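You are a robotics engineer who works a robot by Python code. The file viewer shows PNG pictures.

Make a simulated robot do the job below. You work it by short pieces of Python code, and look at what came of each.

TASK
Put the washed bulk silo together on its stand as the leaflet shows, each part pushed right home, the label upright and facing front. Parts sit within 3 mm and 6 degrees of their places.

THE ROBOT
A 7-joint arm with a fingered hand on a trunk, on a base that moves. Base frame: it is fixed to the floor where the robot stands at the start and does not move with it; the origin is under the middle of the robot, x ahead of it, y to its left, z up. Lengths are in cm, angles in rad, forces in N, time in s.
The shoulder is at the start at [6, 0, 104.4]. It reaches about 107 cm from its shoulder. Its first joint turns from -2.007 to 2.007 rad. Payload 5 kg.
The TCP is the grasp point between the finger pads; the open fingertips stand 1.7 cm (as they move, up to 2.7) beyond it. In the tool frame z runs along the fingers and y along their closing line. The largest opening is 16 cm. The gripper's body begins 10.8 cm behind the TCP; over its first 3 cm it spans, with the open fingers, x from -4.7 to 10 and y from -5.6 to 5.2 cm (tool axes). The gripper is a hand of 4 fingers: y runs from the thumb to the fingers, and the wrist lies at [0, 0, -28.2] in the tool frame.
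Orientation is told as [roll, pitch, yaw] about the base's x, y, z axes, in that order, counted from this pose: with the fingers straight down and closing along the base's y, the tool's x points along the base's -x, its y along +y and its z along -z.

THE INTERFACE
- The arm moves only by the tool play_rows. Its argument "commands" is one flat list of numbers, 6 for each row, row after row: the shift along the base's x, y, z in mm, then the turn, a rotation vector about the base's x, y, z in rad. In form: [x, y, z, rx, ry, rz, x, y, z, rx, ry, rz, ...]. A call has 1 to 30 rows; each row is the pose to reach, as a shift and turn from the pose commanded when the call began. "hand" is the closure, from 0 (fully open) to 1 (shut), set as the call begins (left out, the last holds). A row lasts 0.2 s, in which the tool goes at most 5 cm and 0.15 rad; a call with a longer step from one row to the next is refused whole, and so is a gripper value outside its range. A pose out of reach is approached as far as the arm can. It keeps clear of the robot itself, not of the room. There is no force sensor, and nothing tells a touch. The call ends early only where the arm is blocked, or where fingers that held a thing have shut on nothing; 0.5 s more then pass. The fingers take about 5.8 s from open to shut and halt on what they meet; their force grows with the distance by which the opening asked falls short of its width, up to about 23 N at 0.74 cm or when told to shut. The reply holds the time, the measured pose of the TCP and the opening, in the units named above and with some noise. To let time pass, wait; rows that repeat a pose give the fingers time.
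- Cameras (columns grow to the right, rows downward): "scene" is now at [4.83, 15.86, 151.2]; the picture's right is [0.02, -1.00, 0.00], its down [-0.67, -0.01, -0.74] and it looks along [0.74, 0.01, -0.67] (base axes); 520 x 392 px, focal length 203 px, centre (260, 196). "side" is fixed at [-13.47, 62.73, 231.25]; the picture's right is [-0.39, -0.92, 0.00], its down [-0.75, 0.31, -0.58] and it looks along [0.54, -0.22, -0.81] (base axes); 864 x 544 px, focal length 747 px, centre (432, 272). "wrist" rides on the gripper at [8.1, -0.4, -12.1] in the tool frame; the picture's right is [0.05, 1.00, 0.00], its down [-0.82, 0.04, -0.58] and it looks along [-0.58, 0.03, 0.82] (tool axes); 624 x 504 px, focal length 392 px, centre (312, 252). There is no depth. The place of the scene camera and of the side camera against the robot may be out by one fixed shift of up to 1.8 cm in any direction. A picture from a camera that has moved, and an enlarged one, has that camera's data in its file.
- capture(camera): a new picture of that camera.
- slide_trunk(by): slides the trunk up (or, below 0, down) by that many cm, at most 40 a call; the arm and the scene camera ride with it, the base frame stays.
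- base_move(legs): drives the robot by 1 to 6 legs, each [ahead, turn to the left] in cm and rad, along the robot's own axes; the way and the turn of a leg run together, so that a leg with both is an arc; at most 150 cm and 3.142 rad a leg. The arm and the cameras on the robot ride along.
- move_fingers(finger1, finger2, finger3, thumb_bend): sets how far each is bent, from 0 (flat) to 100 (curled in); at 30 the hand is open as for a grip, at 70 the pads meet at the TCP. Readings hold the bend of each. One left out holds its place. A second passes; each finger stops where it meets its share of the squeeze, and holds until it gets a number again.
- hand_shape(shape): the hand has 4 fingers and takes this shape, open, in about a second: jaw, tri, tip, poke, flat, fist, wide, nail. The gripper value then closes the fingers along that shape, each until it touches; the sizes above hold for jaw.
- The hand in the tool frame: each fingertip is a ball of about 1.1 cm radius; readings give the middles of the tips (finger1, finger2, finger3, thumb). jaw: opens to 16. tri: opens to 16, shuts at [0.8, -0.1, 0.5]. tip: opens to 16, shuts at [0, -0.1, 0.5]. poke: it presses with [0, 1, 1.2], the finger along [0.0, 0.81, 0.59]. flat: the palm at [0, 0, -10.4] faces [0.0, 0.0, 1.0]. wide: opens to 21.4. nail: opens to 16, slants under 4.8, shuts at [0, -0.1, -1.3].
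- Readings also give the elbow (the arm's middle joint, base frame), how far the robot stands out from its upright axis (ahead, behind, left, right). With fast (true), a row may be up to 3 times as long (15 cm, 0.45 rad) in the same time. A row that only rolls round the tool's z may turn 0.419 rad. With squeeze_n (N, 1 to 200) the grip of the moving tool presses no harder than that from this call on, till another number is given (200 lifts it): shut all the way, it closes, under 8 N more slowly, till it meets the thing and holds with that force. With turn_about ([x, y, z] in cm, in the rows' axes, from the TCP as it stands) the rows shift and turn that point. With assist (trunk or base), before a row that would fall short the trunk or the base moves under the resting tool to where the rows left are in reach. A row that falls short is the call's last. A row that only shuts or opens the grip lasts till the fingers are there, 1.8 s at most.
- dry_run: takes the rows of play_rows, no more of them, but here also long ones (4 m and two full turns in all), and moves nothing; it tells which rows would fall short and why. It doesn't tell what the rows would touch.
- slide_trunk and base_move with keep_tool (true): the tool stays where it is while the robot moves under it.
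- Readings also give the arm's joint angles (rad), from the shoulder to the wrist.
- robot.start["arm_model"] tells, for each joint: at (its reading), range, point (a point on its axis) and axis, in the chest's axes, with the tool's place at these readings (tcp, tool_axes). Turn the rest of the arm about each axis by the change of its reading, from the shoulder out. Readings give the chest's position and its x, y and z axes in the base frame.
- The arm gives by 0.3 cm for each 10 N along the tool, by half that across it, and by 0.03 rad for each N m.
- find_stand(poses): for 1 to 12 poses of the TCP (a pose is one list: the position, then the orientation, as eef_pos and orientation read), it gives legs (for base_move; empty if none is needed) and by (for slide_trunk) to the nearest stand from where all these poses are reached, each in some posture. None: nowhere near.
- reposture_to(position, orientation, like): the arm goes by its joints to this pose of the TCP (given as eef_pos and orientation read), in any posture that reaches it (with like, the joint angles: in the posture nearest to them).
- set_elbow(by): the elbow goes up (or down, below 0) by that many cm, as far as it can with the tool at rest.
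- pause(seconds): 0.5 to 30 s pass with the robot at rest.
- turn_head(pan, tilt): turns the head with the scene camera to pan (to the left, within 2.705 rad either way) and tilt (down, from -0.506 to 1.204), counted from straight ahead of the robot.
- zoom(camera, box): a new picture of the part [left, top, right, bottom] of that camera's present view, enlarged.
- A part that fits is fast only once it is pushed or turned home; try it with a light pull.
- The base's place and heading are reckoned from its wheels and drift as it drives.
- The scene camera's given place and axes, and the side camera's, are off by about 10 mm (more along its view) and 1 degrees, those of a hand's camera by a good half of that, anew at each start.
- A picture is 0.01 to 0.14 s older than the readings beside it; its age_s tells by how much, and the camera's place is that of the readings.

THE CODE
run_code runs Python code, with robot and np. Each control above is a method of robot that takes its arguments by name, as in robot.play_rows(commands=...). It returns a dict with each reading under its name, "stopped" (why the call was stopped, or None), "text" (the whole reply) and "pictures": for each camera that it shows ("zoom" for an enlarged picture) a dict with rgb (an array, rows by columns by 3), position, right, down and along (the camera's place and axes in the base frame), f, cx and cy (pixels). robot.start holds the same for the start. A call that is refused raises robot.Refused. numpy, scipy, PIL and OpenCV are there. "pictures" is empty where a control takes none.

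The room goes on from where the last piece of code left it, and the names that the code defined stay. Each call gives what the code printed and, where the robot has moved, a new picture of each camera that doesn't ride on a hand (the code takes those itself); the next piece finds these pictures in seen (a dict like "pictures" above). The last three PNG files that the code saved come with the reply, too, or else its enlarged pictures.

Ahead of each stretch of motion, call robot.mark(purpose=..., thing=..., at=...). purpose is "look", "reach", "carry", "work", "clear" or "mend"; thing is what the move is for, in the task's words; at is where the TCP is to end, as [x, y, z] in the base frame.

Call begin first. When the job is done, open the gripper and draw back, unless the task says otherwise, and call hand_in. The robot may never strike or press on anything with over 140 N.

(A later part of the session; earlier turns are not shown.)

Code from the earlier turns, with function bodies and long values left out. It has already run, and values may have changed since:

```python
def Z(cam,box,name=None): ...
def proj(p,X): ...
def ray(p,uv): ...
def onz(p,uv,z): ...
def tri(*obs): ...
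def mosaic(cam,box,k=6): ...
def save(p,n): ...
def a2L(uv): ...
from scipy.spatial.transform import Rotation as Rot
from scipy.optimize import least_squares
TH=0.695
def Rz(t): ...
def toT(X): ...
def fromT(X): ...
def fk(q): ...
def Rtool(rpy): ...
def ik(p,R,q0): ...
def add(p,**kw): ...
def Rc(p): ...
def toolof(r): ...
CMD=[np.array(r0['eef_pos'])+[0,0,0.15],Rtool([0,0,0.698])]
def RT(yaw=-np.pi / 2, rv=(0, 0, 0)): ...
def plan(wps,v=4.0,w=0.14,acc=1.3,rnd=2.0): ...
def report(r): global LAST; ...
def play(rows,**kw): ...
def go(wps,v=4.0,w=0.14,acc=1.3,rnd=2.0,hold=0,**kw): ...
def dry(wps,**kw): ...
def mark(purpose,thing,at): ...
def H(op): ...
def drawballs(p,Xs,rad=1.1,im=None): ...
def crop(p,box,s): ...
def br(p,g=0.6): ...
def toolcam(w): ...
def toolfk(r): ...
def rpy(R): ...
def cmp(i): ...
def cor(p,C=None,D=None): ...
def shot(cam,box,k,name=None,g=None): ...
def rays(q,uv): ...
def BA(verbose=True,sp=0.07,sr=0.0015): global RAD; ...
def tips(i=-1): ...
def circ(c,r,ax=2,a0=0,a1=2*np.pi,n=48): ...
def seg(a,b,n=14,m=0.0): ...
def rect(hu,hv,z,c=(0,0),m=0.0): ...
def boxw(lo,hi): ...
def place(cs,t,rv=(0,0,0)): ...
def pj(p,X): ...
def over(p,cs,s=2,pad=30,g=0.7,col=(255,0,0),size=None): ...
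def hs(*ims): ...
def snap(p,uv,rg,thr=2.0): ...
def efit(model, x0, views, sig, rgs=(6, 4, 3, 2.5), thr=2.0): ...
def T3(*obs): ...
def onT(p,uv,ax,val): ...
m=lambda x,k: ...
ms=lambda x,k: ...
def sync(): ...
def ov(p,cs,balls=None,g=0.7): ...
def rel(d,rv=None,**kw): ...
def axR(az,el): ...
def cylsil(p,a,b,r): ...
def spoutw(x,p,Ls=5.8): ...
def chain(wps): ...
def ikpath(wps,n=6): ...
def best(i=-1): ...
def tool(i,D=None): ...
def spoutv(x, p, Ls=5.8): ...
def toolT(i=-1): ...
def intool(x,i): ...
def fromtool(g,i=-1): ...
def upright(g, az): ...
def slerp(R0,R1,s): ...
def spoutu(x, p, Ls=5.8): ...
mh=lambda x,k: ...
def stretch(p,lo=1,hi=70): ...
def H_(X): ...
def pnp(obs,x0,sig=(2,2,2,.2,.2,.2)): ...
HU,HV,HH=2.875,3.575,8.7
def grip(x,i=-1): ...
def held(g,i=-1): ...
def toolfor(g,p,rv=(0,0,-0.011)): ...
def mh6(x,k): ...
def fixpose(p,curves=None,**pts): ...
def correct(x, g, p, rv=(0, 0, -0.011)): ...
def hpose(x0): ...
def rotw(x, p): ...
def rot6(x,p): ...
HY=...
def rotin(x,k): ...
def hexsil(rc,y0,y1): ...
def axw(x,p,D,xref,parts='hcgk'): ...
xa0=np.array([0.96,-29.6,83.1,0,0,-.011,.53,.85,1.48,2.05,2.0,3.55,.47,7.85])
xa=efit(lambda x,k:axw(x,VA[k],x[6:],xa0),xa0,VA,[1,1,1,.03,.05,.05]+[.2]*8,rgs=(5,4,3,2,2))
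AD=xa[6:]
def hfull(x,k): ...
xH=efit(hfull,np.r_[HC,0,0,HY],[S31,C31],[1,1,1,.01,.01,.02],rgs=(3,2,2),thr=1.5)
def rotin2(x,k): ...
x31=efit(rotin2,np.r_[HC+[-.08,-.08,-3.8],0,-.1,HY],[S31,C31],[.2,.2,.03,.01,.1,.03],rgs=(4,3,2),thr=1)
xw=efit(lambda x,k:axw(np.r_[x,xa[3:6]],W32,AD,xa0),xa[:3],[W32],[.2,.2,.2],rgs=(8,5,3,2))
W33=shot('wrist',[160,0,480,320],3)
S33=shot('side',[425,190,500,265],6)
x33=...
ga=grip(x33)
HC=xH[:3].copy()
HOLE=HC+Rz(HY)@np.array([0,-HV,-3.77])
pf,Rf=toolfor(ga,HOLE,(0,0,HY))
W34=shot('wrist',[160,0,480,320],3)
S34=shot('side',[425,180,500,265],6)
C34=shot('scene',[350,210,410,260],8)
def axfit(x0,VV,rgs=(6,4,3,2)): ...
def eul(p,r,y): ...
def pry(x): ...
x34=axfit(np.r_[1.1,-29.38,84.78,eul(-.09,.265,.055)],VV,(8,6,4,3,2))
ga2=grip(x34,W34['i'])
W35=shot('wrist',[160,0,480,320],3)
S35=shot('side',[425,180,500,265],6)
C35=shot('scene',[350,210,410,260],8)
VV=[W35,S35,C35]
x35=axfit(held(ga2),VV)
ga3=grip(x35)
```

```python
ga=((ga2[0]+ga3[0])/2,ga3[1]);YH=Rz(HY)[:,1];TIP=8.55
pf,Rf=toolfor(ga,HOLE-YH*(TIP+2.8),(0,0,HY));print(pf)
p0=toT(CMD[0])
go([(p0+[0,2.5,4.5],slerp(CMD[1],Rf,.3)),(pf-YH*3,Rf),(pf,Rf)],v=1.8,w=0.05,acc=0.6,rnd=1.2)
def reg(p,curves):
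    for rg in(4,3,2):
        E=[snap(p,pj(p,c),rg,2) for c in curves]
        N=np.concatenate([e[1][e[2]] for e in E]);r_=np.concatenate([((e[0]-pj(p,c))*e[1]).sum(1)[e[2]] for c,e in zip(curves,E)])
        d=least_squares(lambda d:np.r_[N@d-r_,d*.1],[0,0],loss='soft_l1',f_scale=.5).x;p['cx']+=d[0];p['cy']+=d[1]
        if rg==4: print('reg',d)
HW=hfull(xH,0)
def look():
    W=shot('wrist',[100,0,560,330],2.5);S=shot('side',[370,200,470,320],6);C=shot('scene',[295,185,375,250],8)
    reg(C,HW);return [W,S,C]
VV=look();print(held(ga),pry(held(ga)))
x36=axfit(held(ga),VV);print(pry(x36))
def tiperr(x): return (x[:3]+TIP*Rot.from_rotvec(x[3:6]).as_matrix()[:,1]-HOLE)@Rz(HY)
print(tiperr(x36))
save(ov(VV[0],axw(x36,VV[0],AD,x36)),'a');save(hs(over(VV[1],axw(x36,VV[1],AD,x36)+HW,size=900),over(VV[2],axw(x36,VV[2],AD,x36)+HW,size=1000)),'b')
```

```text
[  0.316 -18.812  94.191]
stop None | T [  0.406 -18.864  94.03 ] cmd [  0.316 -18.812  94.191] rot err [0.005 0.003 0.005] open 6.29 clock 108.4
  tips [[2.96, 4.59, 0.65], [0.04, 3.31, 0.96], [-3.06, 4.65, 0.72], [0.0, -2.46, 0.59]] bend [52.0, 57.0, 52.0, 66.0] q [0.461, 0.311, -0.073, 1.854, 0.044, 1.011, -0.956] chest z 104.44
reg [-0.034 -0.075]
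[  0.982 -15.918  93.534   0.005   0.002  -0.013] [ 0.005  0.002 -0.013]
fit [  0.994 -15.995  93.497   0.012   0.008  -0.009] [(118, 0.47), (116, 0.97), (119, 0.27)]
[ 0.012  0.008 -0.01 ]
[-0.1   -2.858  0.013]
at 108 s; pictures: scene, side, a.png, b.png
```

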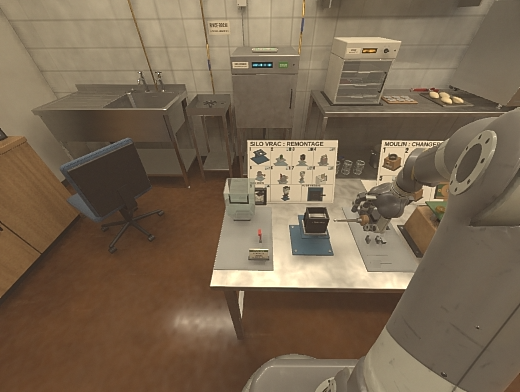

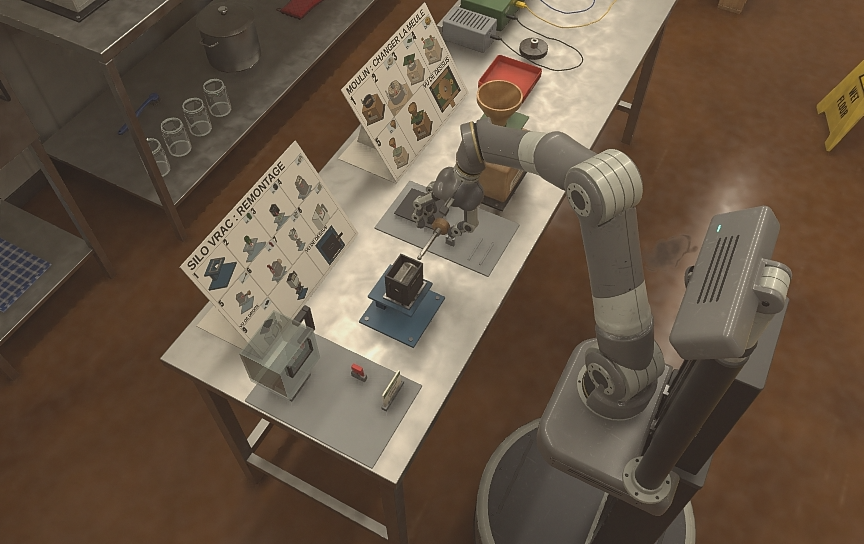

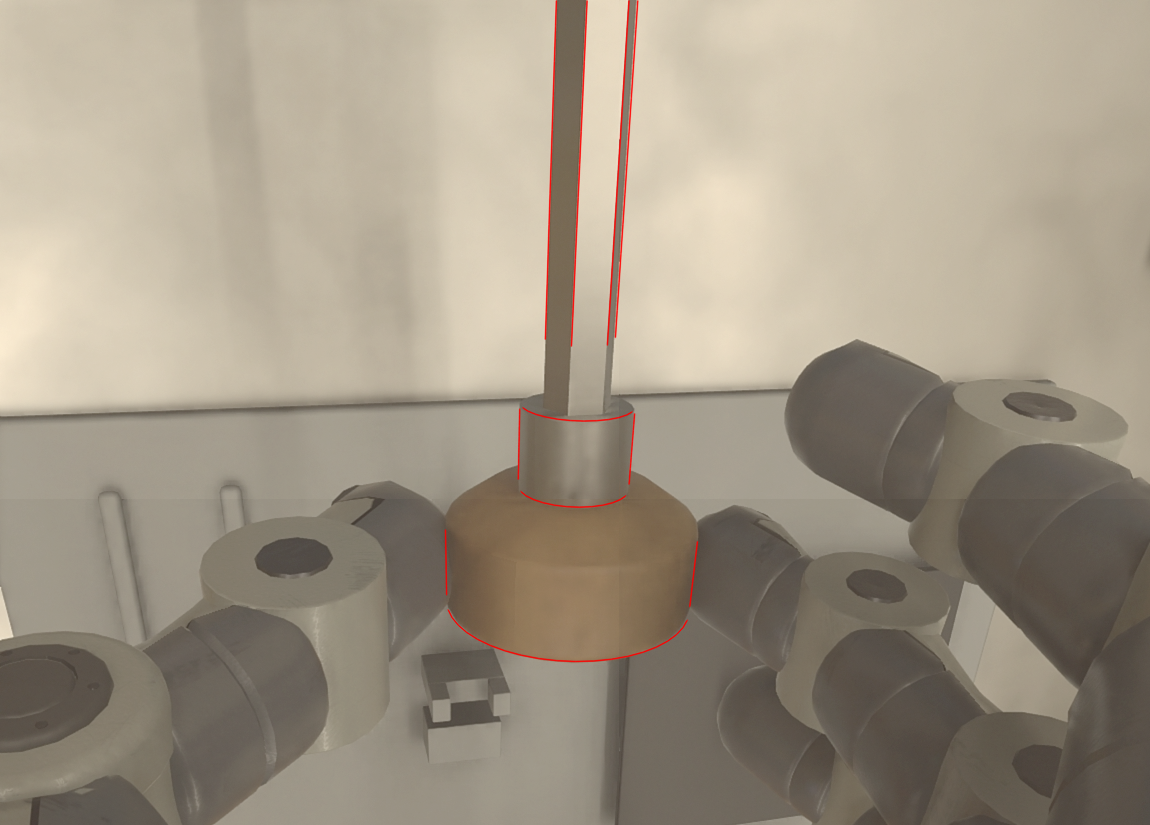

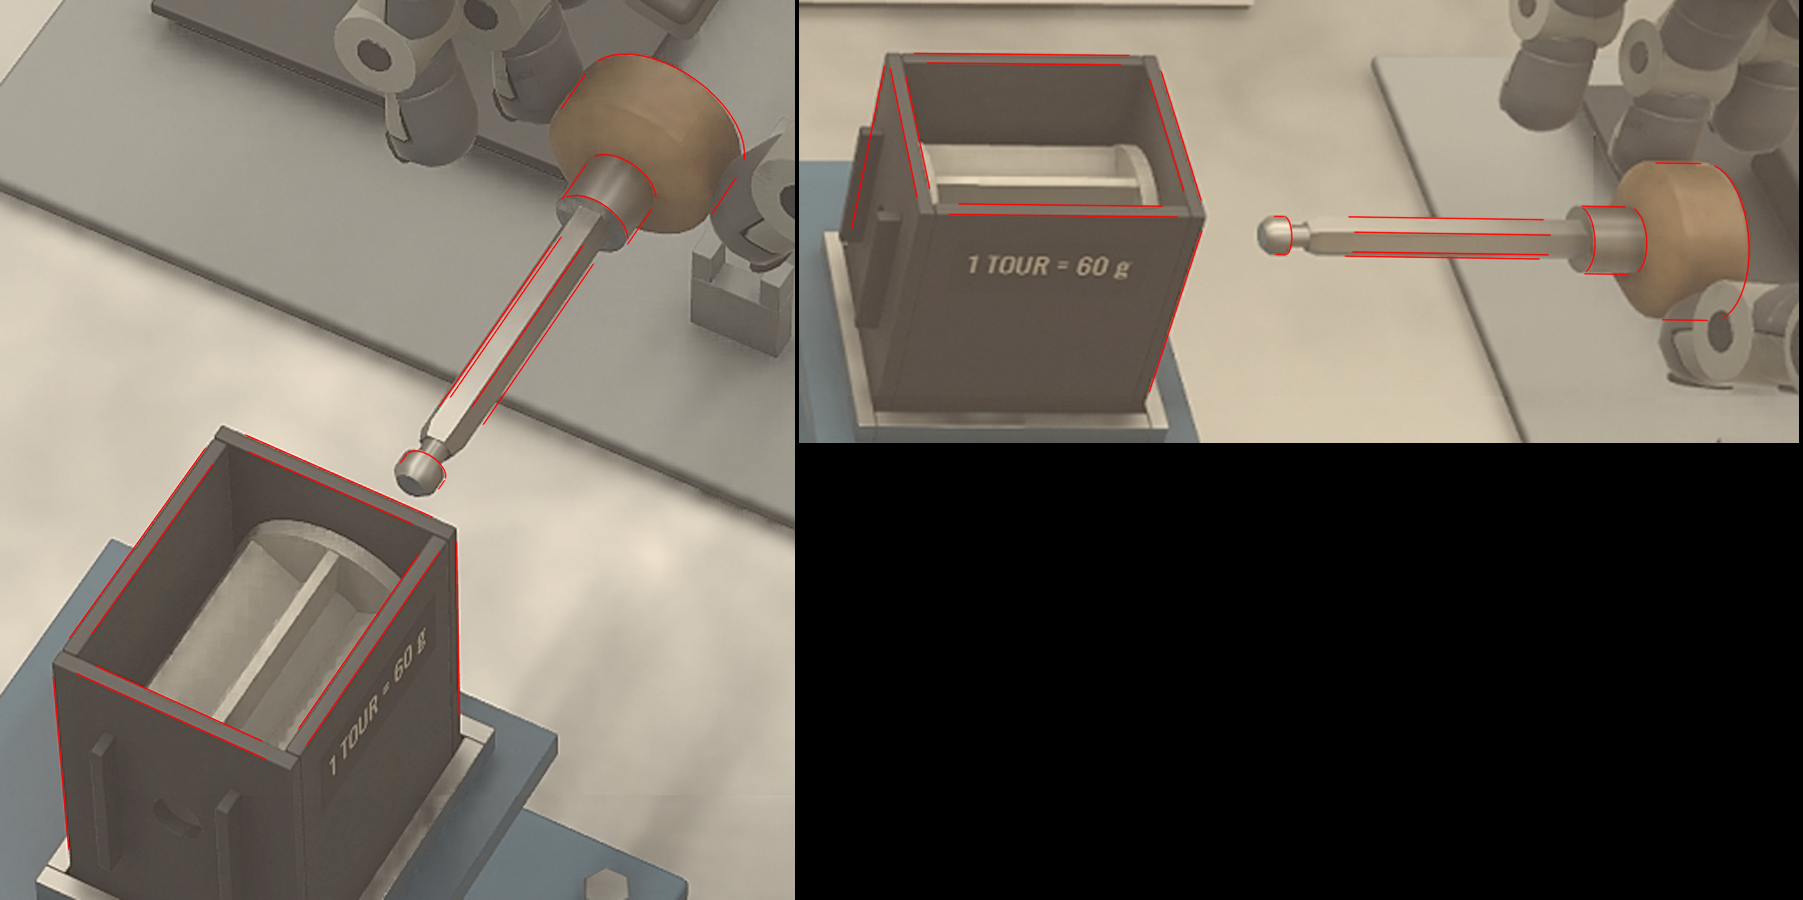

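```python
def axfit2(x0,VV,parts='hgck'):
    # the wrist view may be shifted by the pose noise
    y=efit(lambda x,k:axw(np.r_[x[:3]+(x[6:9] if k==0 else 0),x[3:6]],VV[k],AD,x0,'hck' if k==0 else parts),np.r_[x0,0,0,0],VV,[.3,.3,.3,.1,.1,.05,.1,.1,.1],rgs=(4,3,2,2))
    return y[:6]
x36b=axfit2(x36+[.08,0,0,0,0,0],VV);print(pry(x36b),tiperr(x36b))
x36c=efit(lambda x,k:axw(x,VV[k+1],AD,x36,'hgck'),x36+[.08,0,0,0,0,0],VV[1:],[.3,.3,.3,.1,.1,.05],rgs=(4,3,2,2));print(pry(x36c),tiperr(x36c))
tp_=x36b[:3]+8.1*YH
cs_=[]
for p,s in((VV[1],10),(VV[2],10)):
    u,v=pj(p,tp_);cs_.append(crop(p,[u-35,v-35,u+35,v+35],s))
def headw(x): return place([circ((0,7.85,0),.5,1),circ((0,8.25,0),.5,1),circ((0,8.55,0),.27,1),circ((0,7.33,0),.28,1)],x[:3],x[3:6])
save(np.vstack([hs(*[ov(c,headw(x36c)) for c in cs_])]),'a')
save(hs(over(VV[1],axw(x36c,VV[1],AD,x36),size=900),over(VV[2],axw(x36c,VV[2],AD,x36),size=1000)),'b')
```

```text
fit [  1.069 -16.02   93.442   0.008   0.014  -0.01   -0.018   0.061   0.184] [(51, 0.46), (151, 0.25), (145, 0.23)]
[ 0.008  0.014 -0.01 ] [-0.025 -2.881 -0.076]
fit [  1.078 -16.029  93.429   0.01    0.003  -0.008] [(147, 0.23), (147, 0.28)]
[ 0.01   0.003 -0.008] [-0.028 -2.891 -0.07 ]
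at 108 s; pictures: a.png, b.png
```

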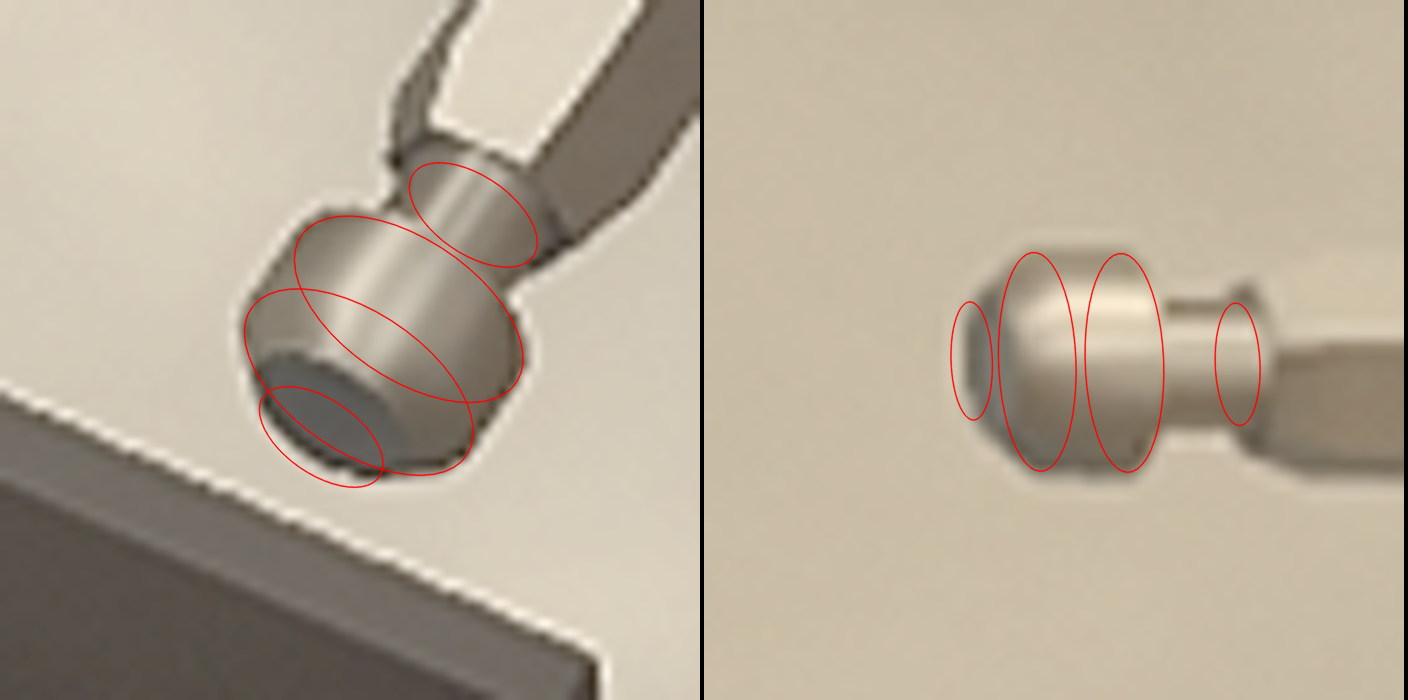

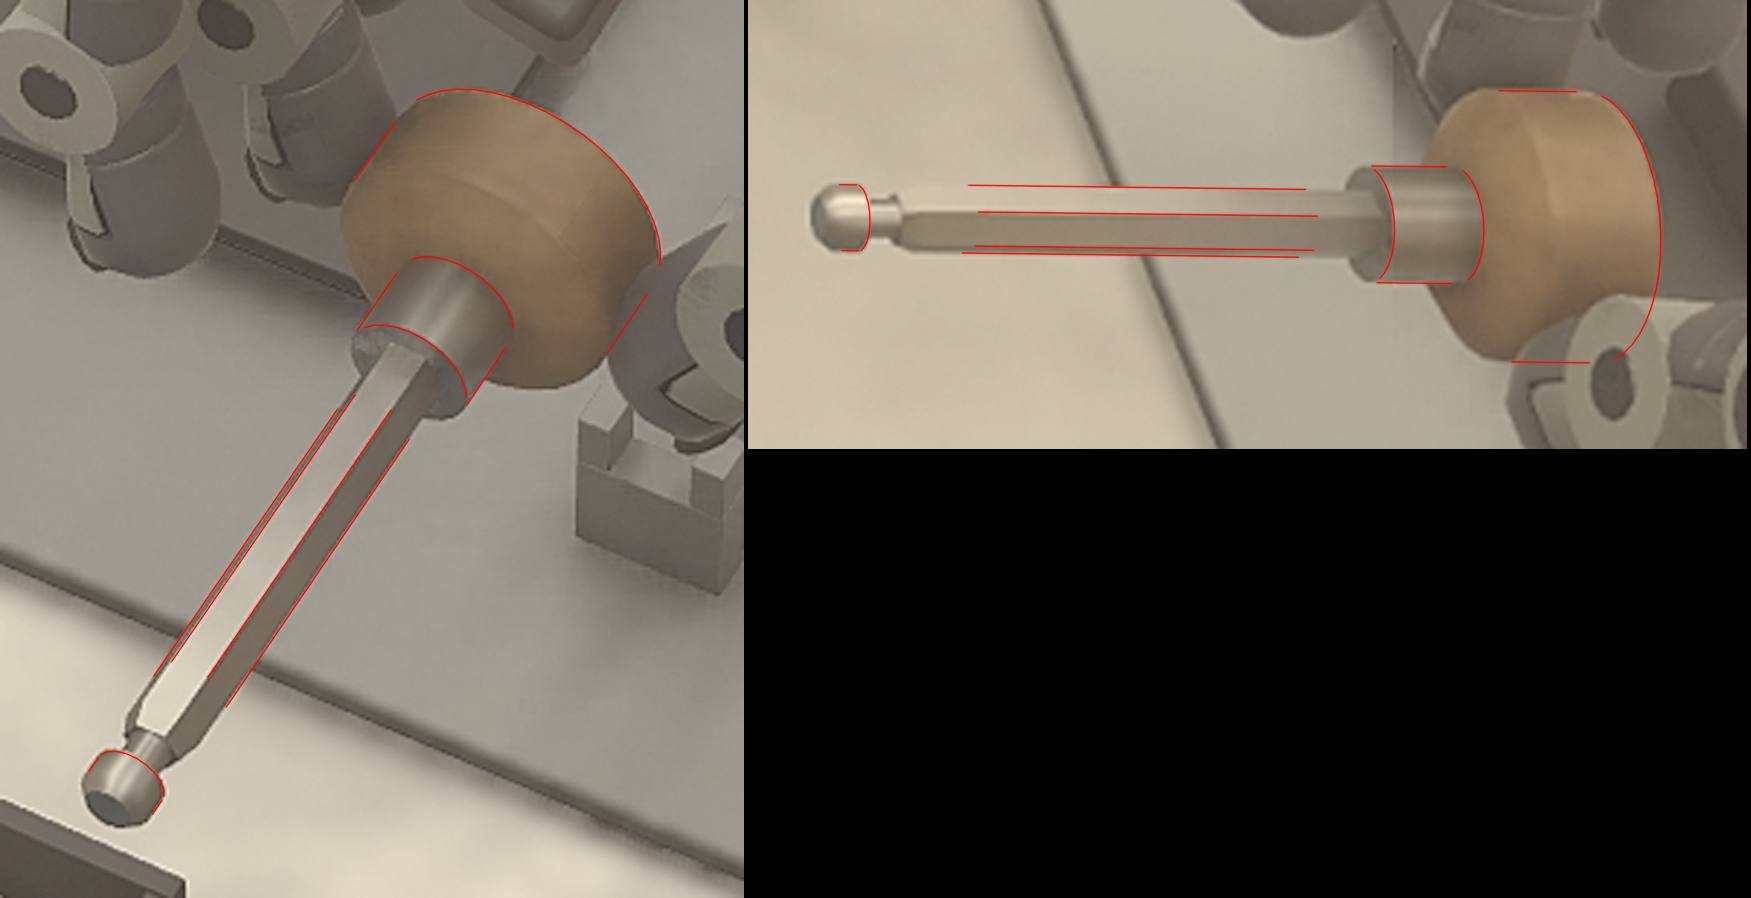

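```python
TIP=8.46;TG=HOLE+[-0.04,0,0]
def axmeas(x0,n=6.2):
    global VV
    VV=look()
    def mdl(x,k):
        cs=axw(x,VV[k+1],AD,x0,'hck');lim=HOLE[1]-(2.6 if k==0 else 1.8)
        ref=axw(x0,VV[k+1],AD,x0,'hck')
        return [c[r_[:,1]<lim] for c,r_ in zip(cs,ref) if (r_[:,1]<lim).sum()>2]
    x=efit(mdl,x0,VV[1:],[.3,.3,.3,.05,.05,.05],rgs=(4,3,2,2));print('pry',pry(x),'tip',tiperr(x),'collar',(x[:3]-HOLE)@Rz(HY));return x
def axgo(x,depth,roll=0.0,**kw):
    p=TG+YH*(depth-TIP);rv=eul(0,roll,HY)
    go([correct(x,ga,p,rv)],**kw);return np.r_[p,rv]
x37=axmeas(axgo(x36c,-0.4,v=0.8,acc=0.4))
e=tiperr(x37)
if abs(e[0]+.04)<.12 and abs(e[2])<.12:
    x38=axmeas(axgo(x37,2.0,v=0.35,acc=0.3))
else: x38=x37
save(hs(br(VV[0])[:,300:900],over(VV[1],axw(x38,VV[1],AD,x38)+HW,size=700),over(VV[2],axw(x38,VV[2],AD,x38)+HW,size=700)),'a')
```

```text
stop None | T [  0.35  -16.057  94.19 ] cmd [  0.236 -16.219  94.377] rot err [0.005 0.005 0.008] open 6.29 clock 109.8
  tips [[2.96, 4.59, 0.65], [0.04, 3.31, 0.96], [-3.06, 4.65, 0.72], [0.0, -2.46, 0.59]] bend [52.0, 57.0, 52.0, 66.0] q [0.414, 0.274, -0.068, 1.901, 0.033, 0.972, -0.876] chest z 104.44
reg [0.032 0.157]
fit [  1.079 -13.396  93.488  -0.004  -0.001  -0.02 ] [(135, 0.22), (122, 0.23)]
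pry [-0.004 -0.001 -0.02 ] tip [ 0.023 -0.347 -0.134] collar [ 0.01  -8.807 -0.099]
at 110 s; pictures: scene, side, a.png
```

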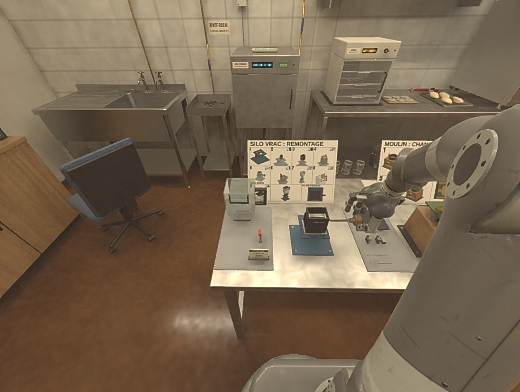

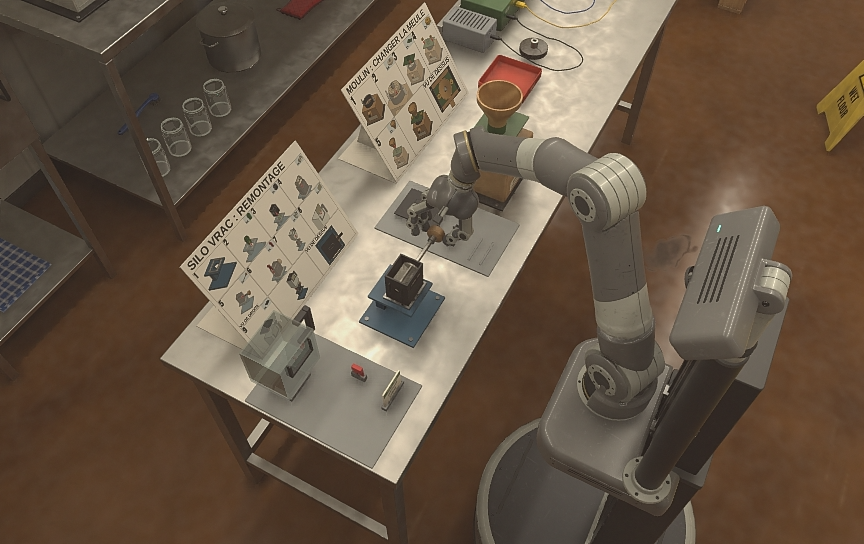

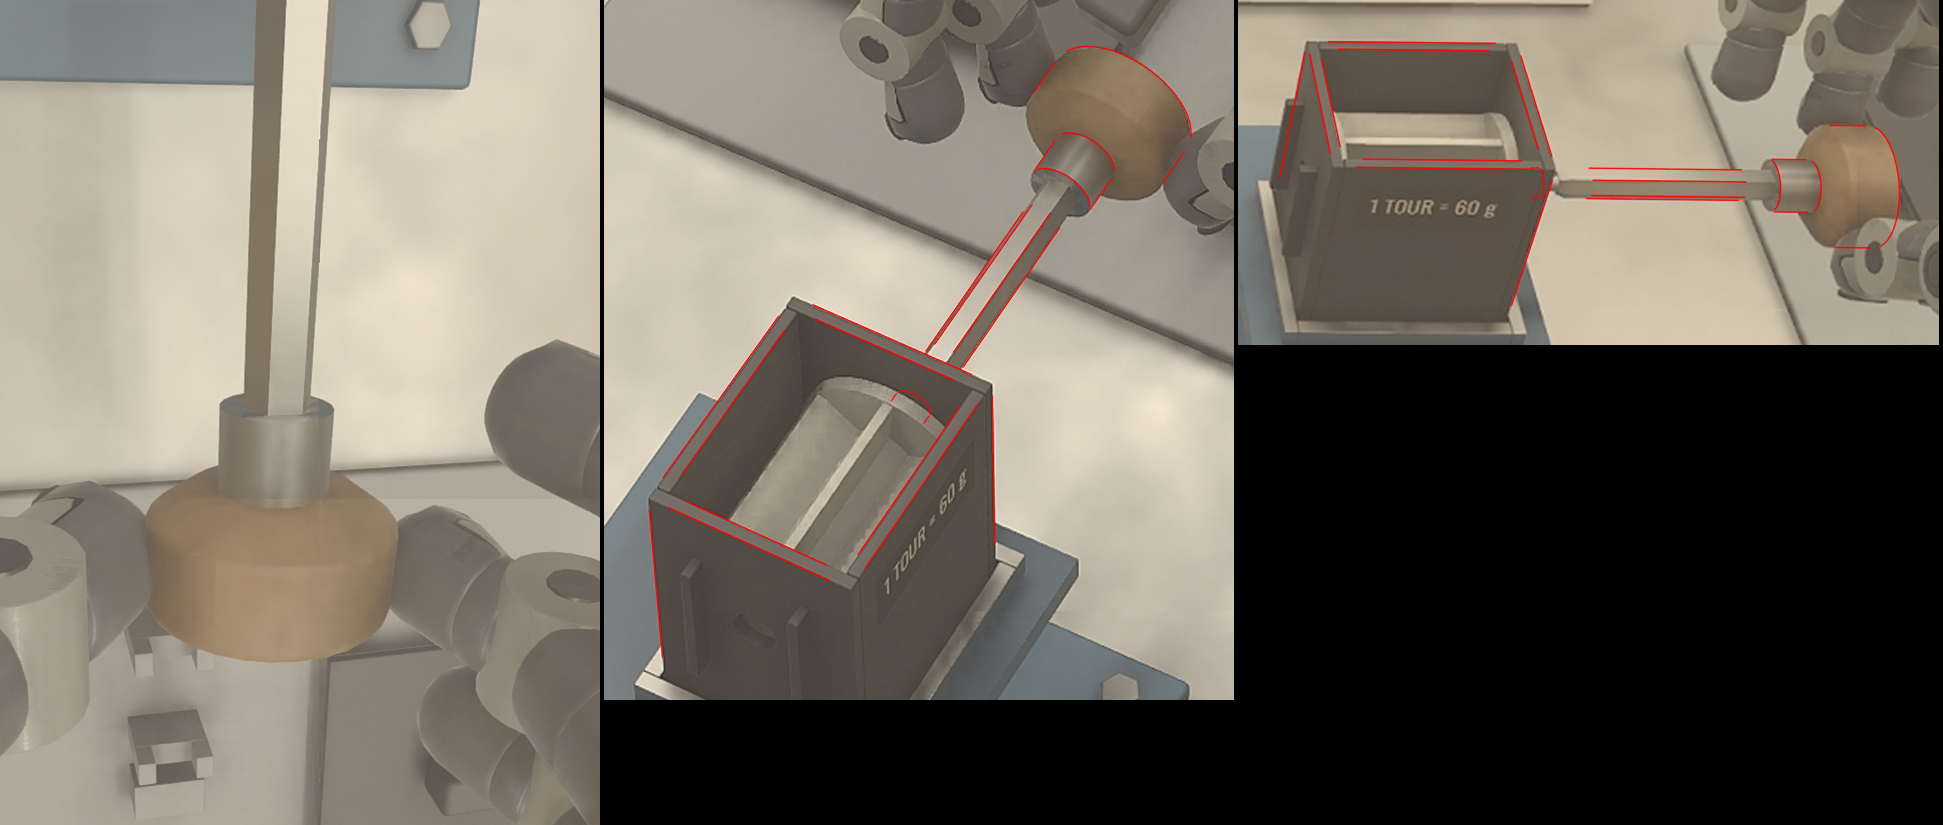

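```python
def axgo2(x,d0,d1,roll=0.0,**kw):
    rv=eul(0,roll,HY);p=[TG+YH*(d-TIP) for d in(d0,d1)]
    go([correct(x,ga,q,rv) for q in p],rnd=0,**kw);return np.r_[p[1],rv]
Wp=VV[0]
x38=axmeas(axgo2(x37,-0.25,2.0,v=0.3,acc=0.15))
def shw(x): save(hs(br(VV[0])[:,300:900],over(VV[1],axw(x,VV[1],AD,x)+HW,size=700),over(VV[2],axw(x,VV[2],AD,x)+HW,size=700)),'a')
shw(x38)
def rotmeas():
    global x31
    x31=efit(rotin2,x31,VV[1:],[.2,.2,.05,.01,.1,.03],rgs=(4,3,2),thr=1);print('rotor',(x31[:3]-HC)@Rz(HY),x31[3:])
rotmeas()
```

```text
stop None | T [  0.086 -13.845  94.46 ] cmd [  0.234 -13.876  94.464] rot err [0.001 0.004 0.005] open 6.3 clock 112.1
  tips [[2.96, 4.59, 0.65], [0.04, 3.31, 0.96], [-3.06, 4.65, 0.72], [0.0, -2.46, 0.59]] bend [52.0, 57.0, 52.0, 66.0] q [0.382, 0.248, -0.058, 1.934, 0.03, 0.955, -0.827] chest z 104.44
reg [-0.044  0.211]
fit [  0.943 -11.159  93.645  -0.005   0.007  -0.026] [(108, 0.24), (113, 0.26)]
pry [-0.005  0.007 -0.026] tip [-0.101  1.887  0.014] collar [-0.166 -6.573  0.058]
fit [ 1.204 -1.072 93.544  0.001 -0.102 -0.008] [(59, 0.04), (58, 0.04)]
rotor [-0.087 -0.058 -3.812] [ 0.001 -0.102 -0.008]
at 112 s; pictures: scene, side, a.png
```

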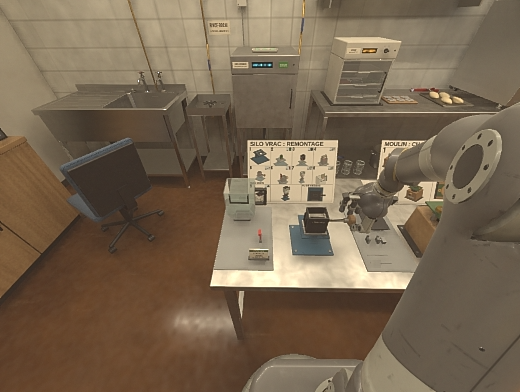

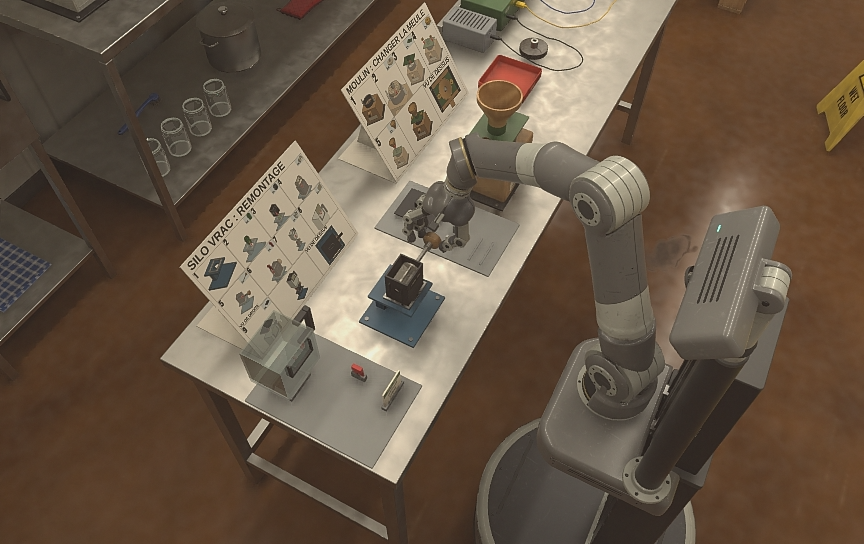

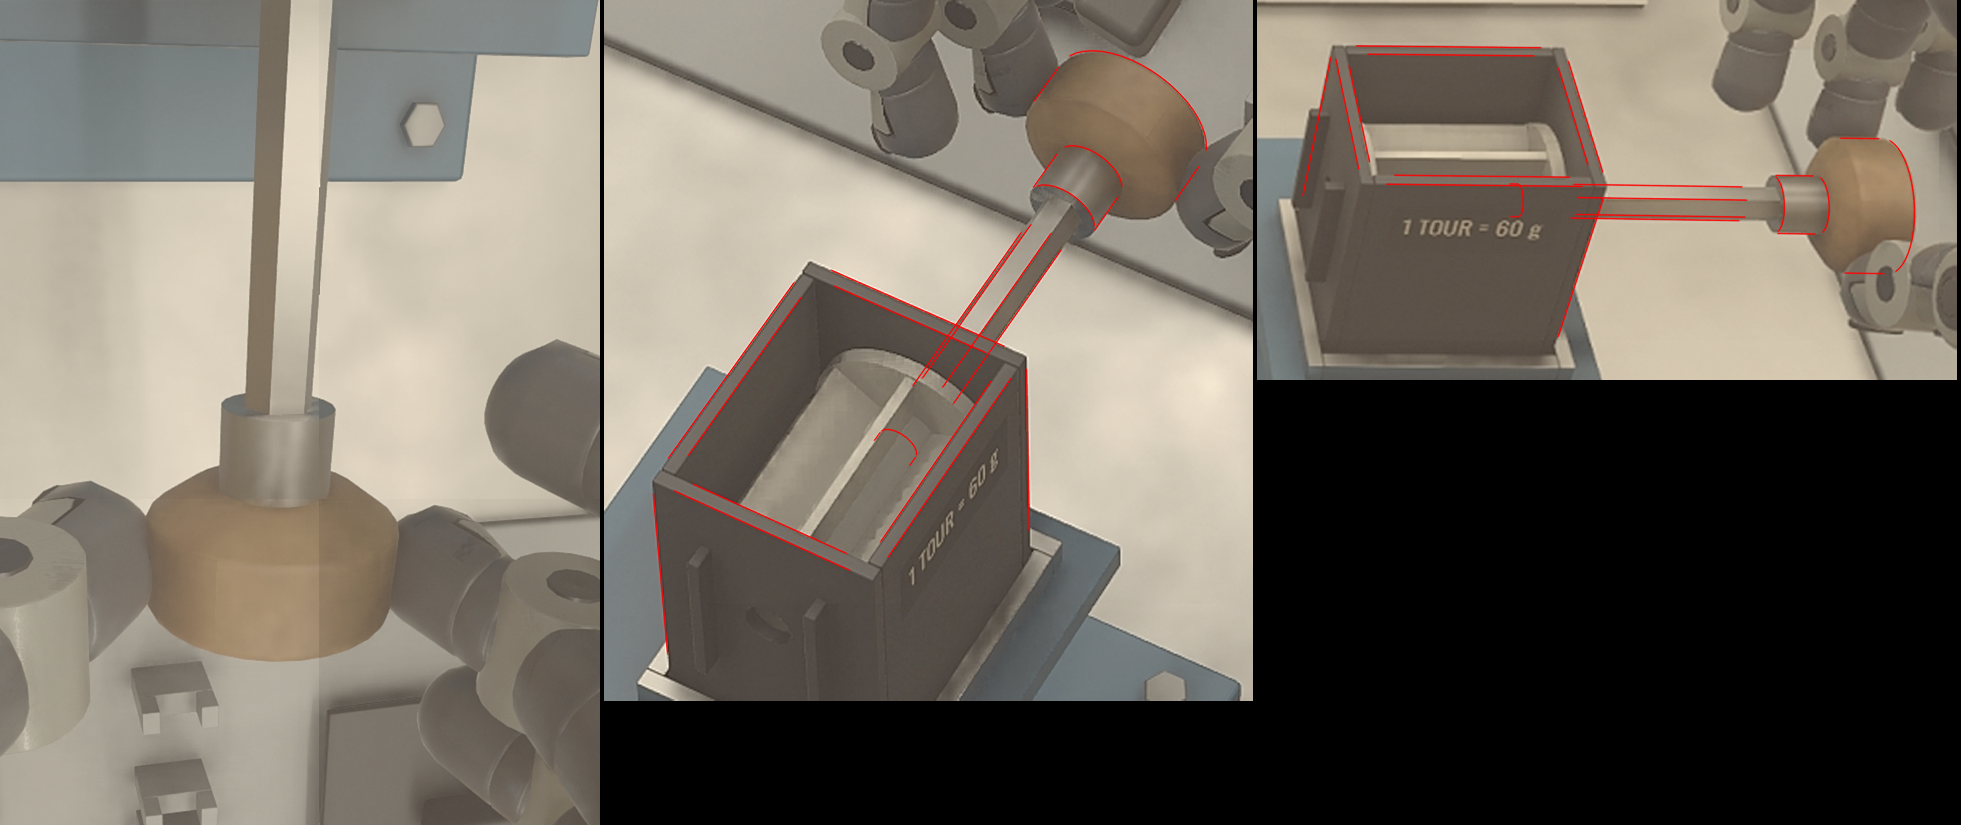

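```python
def axpush(x,depth,gain=1.0,**kw):
    p=TG+YH*(depth-TIP);d=(p-x[:3])@Rz(HY);lat=np.array([d[0]*gain,0,d[2]*gain]);p0=toT(CMD[0])
    go([p0+Rz(HY)@(lat+[0,d[1]*.25,0]),p0+Rz(HY)@(lat+[0,d[1],0])],rnd=0,**kw);return np.r_[p,eul(0,pry(x)[1],HY)]
x39=axmeas(axpush(x38,6.0,.8,v=0.55,acc=0.3));shw(x39);rotmeas()
```

```text
stop None | T [ 0.417 -9.747 94.23 ] cmd [ 0.409 -9.766 94.418] rot err [0.001 0.004 0.006] open 6.3 clock 114.4
  tips [[2.96, 4.59, 0.65], [0.04, 3.31, 0.96], [-3.06, 4.65, 0.72], [0.0, -2.46, 0.59]] bend [52.0, 57.0, 52.0, 66.0] q [0.316, 0.218, -0.037, 1.974, 0.019, 0.916, -0.721] chest z 104.44
reg [0.003 0.092]
fit [ 1.181 -6.971 93.627  0.021  0.012 -0.001] [(66, 0.24), (86, 0.25)]
pry [ 0.021  0.012 -0.001] tip [-0.145  6.075  0.217] collar [-0.004 -2.382  0.04 ]
fit [ 1.32  -1.072 93.542  0.002 -0.173 -0.012] [(47, 0.1), (52, 0.19)]
rotor [ 0.029 -0.056 -3.815] [ 0.002 -0.173 -0.012]
at 114 s; pictures: scene, side, a.png
```

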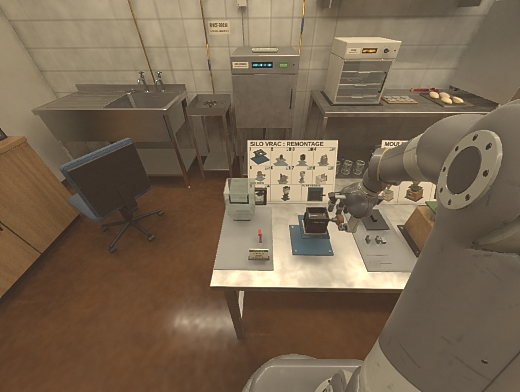

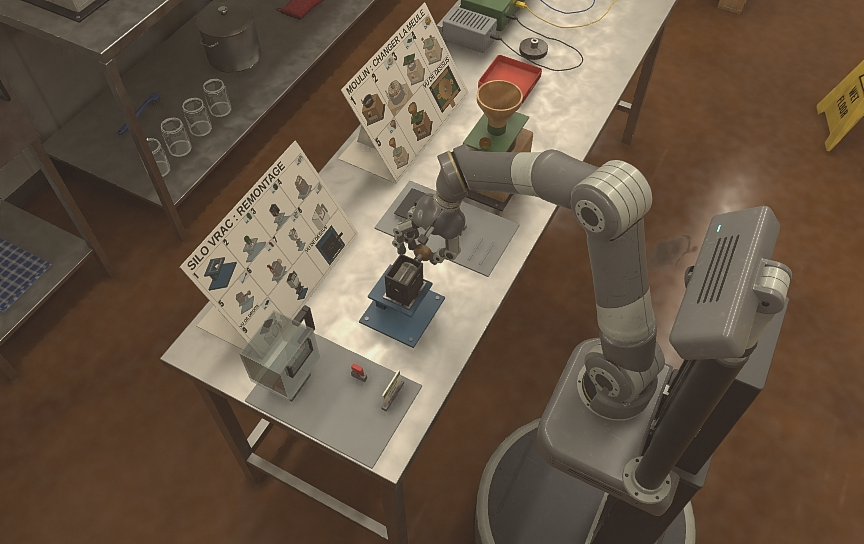

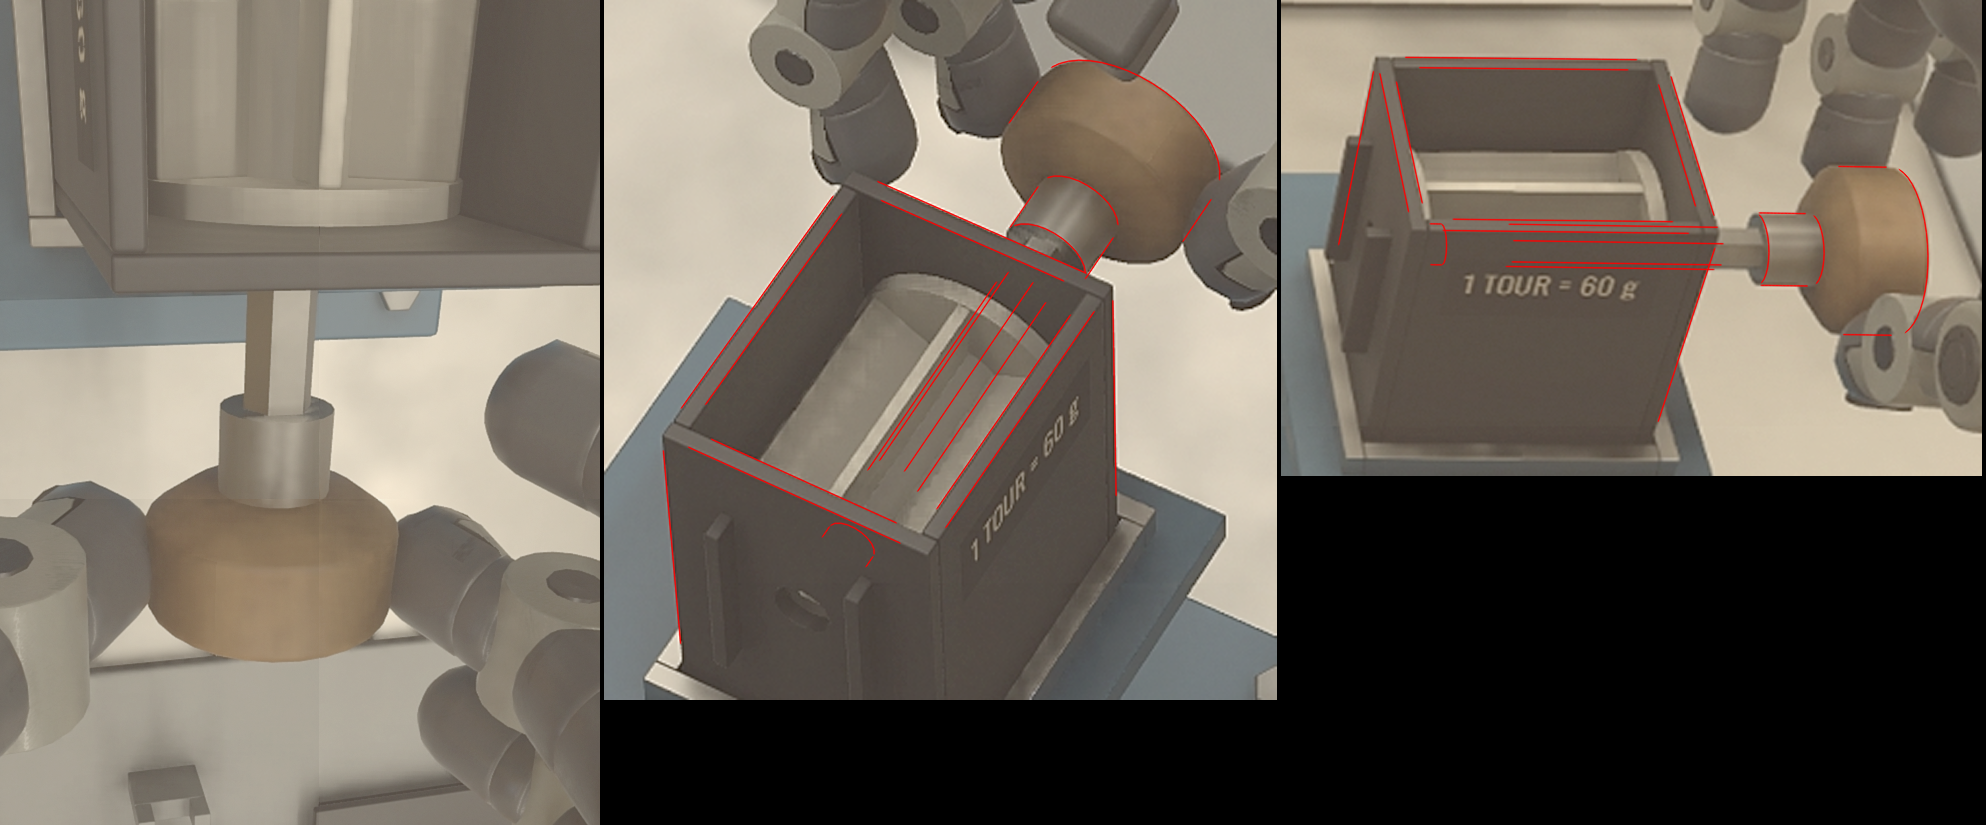

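```python
x31[4]=-0.055;rotmeas();print(held(ga),pry(held(ga)))
x39[3:]=eul(0,0,HY)
x40=axpush(x39,TIP-0.6,.3,v=0.3,acc=0.2)
def axmeas2(x0):
    global VV
    VV=look()
    def mdl(x,k):
        y=np.r_[x[:3],x0[3:]];cs=axw(y,VV[k+1],AD,x0,'k' if k==0 else 'ck')
        return cs if k==0 else cs[1:2]+cs[4:]+place([circ((0,-AD[5],0),AD[3],1,.9,2.6,20)],y[:3],y[3:])
    x=efit(mdl,x0[:3],VV[1:],[.1,.5,.1],rgs=(6,4,3,2));print('collar',(x[:3]-HOLE)@Rz(HY));return np.r_[x,x0[3:]]
x40=axmeas2(x40);shw(x40);rotmeas()
save(hs(over(VV[1],rotin2(x31,0),size=500),over(VV[2],rotin2(x31,1),size=500),over(VV[0],rotin2(x31,0)+HW,size=600)),'b')
```

```text
fit [ 1.343 -1.074 93.537  0.003 -0.066 -0.012] [(60, 0.07), (58, 0.21)]
rotor [ 0.052 -0.057 -3.82 ] [ 0.003 -0.066 -0.012]
[ 1.077 -6.927 93.765 -0.005  0.001 -0.022] [-0.005  0.001 -0.022]
stop None | T [ 0.421 -8.149 94.18 ] cmd [ 0.43  -7.985 94.406] rot err [0.001 0.004 0.006] open 6.3 clock 116.1
  tips [[2.96, 4.59, 0.65], [0.04, 3.31, 0.96], [-3.06, 4.65, 0.72], [0.0, -2.46, 0.59]] bend [52.0, 57.0, 52.0, 66.0] q [0.29, 0.206, -0.028, 1.991, 0.012, 0.904, -0.677] chest z 104.44
reg [-0.087  0.106]
fit [ 1.205 -5.296 93.634] [(30, 0.3), (58, 0.34)]
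collar [-0.009 -0.706  0.047]
fit [ 1.294 -1.044 93.587  0.003 -0.075 -0.016] [(60, 0.17), (58, 0.24)]
rotor [ 0.003 -0.028 -3.77 ] [ 0.003 -0.075 -0.016]
at 116 s; pictures: scene, side, b.png
```

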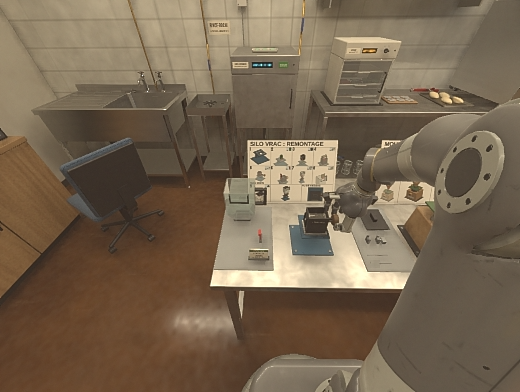

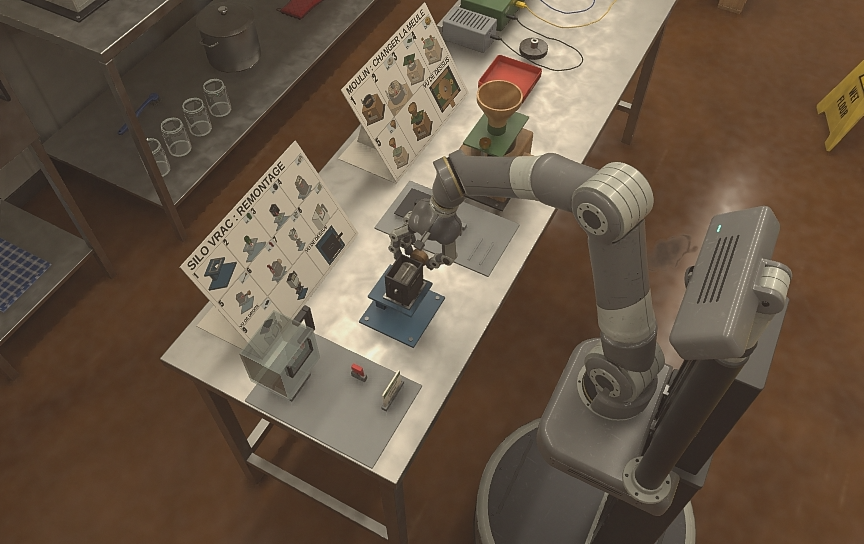

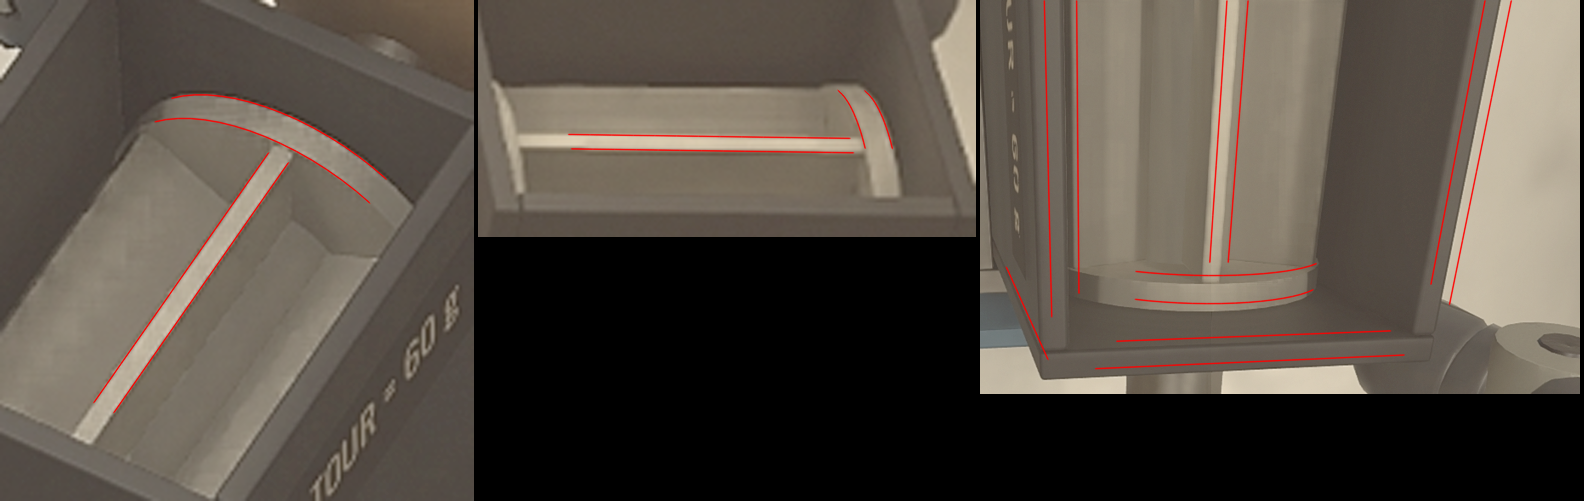

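```python
mark('work','axle',toT(CMD[0])+YH*0.7)
def axroll(x,da,**kw):
    R=Rot.from_rotvec(YH*da).as_matrix();t,_=toolT();c=x[:3]
    go([(toT(CMD[0])+(R@(t-c)-(t-c)),Rz(TH)@R@Rz(TH).T@CMD[1])],v=1,w=0.05,acc=0.5,**kw)
axroll(x40,0.24)
x41=axmeas2(x40)
for r_ in(-.075,0.0,.06):
    x31[4]=r_;rotmeas()
save(hs(over(VV[1],rotin2(x31,0),size=500),over(VV[2],rotin2(x31,1),size=500),br(VV[0])[:700,250:950]),'b')
```

```text
stop None | T [ 0.544 -8.017 94.54 ] cmd [ 0.611 -7.989 94.574] rot err [-0.002  0.001  0.004] open 6.3 clock 118.0
  tips [[2.96, 4.59, 0.65], [0.04, 3.31, 0.96], [-3.06, 4.65, 0.72], [0.0, -2.46, 0.59]] bend [52.0, 57.0, 52.0, 66.0] q [0.236, 0.342, -0.047, 1.773, -0.218, 1.257, -0.641] chest z 104.44
reg [0.055 0.113]
fit [ 1.218 -5.319 93.544] [(36, 0.28), (55, 0.26)]
collar [ 0.004 -0.728 -0.043]
fit [ 1.301 -1.088 93.523  0.001 -0.023 -0.017] [(46, 0.16), (54, 0.31)]
rotor [ 0.01  -0.072 -3.834] [ 0.001 -0.023 -0.017]
fit [ 1.315 -1.103 93.5   -0.002 -0.025 -0.019] [(46, 0.15), (45, 0.17)]
rotor [ 0.024 -0.086 -3.857] [-0.002 -0.025 -0.019]
fit [ 1.339 -1.127 93.463 -0.002  0.088 -0.019] [(59, 0.21), (59, 0.26)]
rotor [ 0.05  -0.111 -3.894] [-0.002  0.088 -0.019]
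at 118 s; pictures: scene, side, b.png
```

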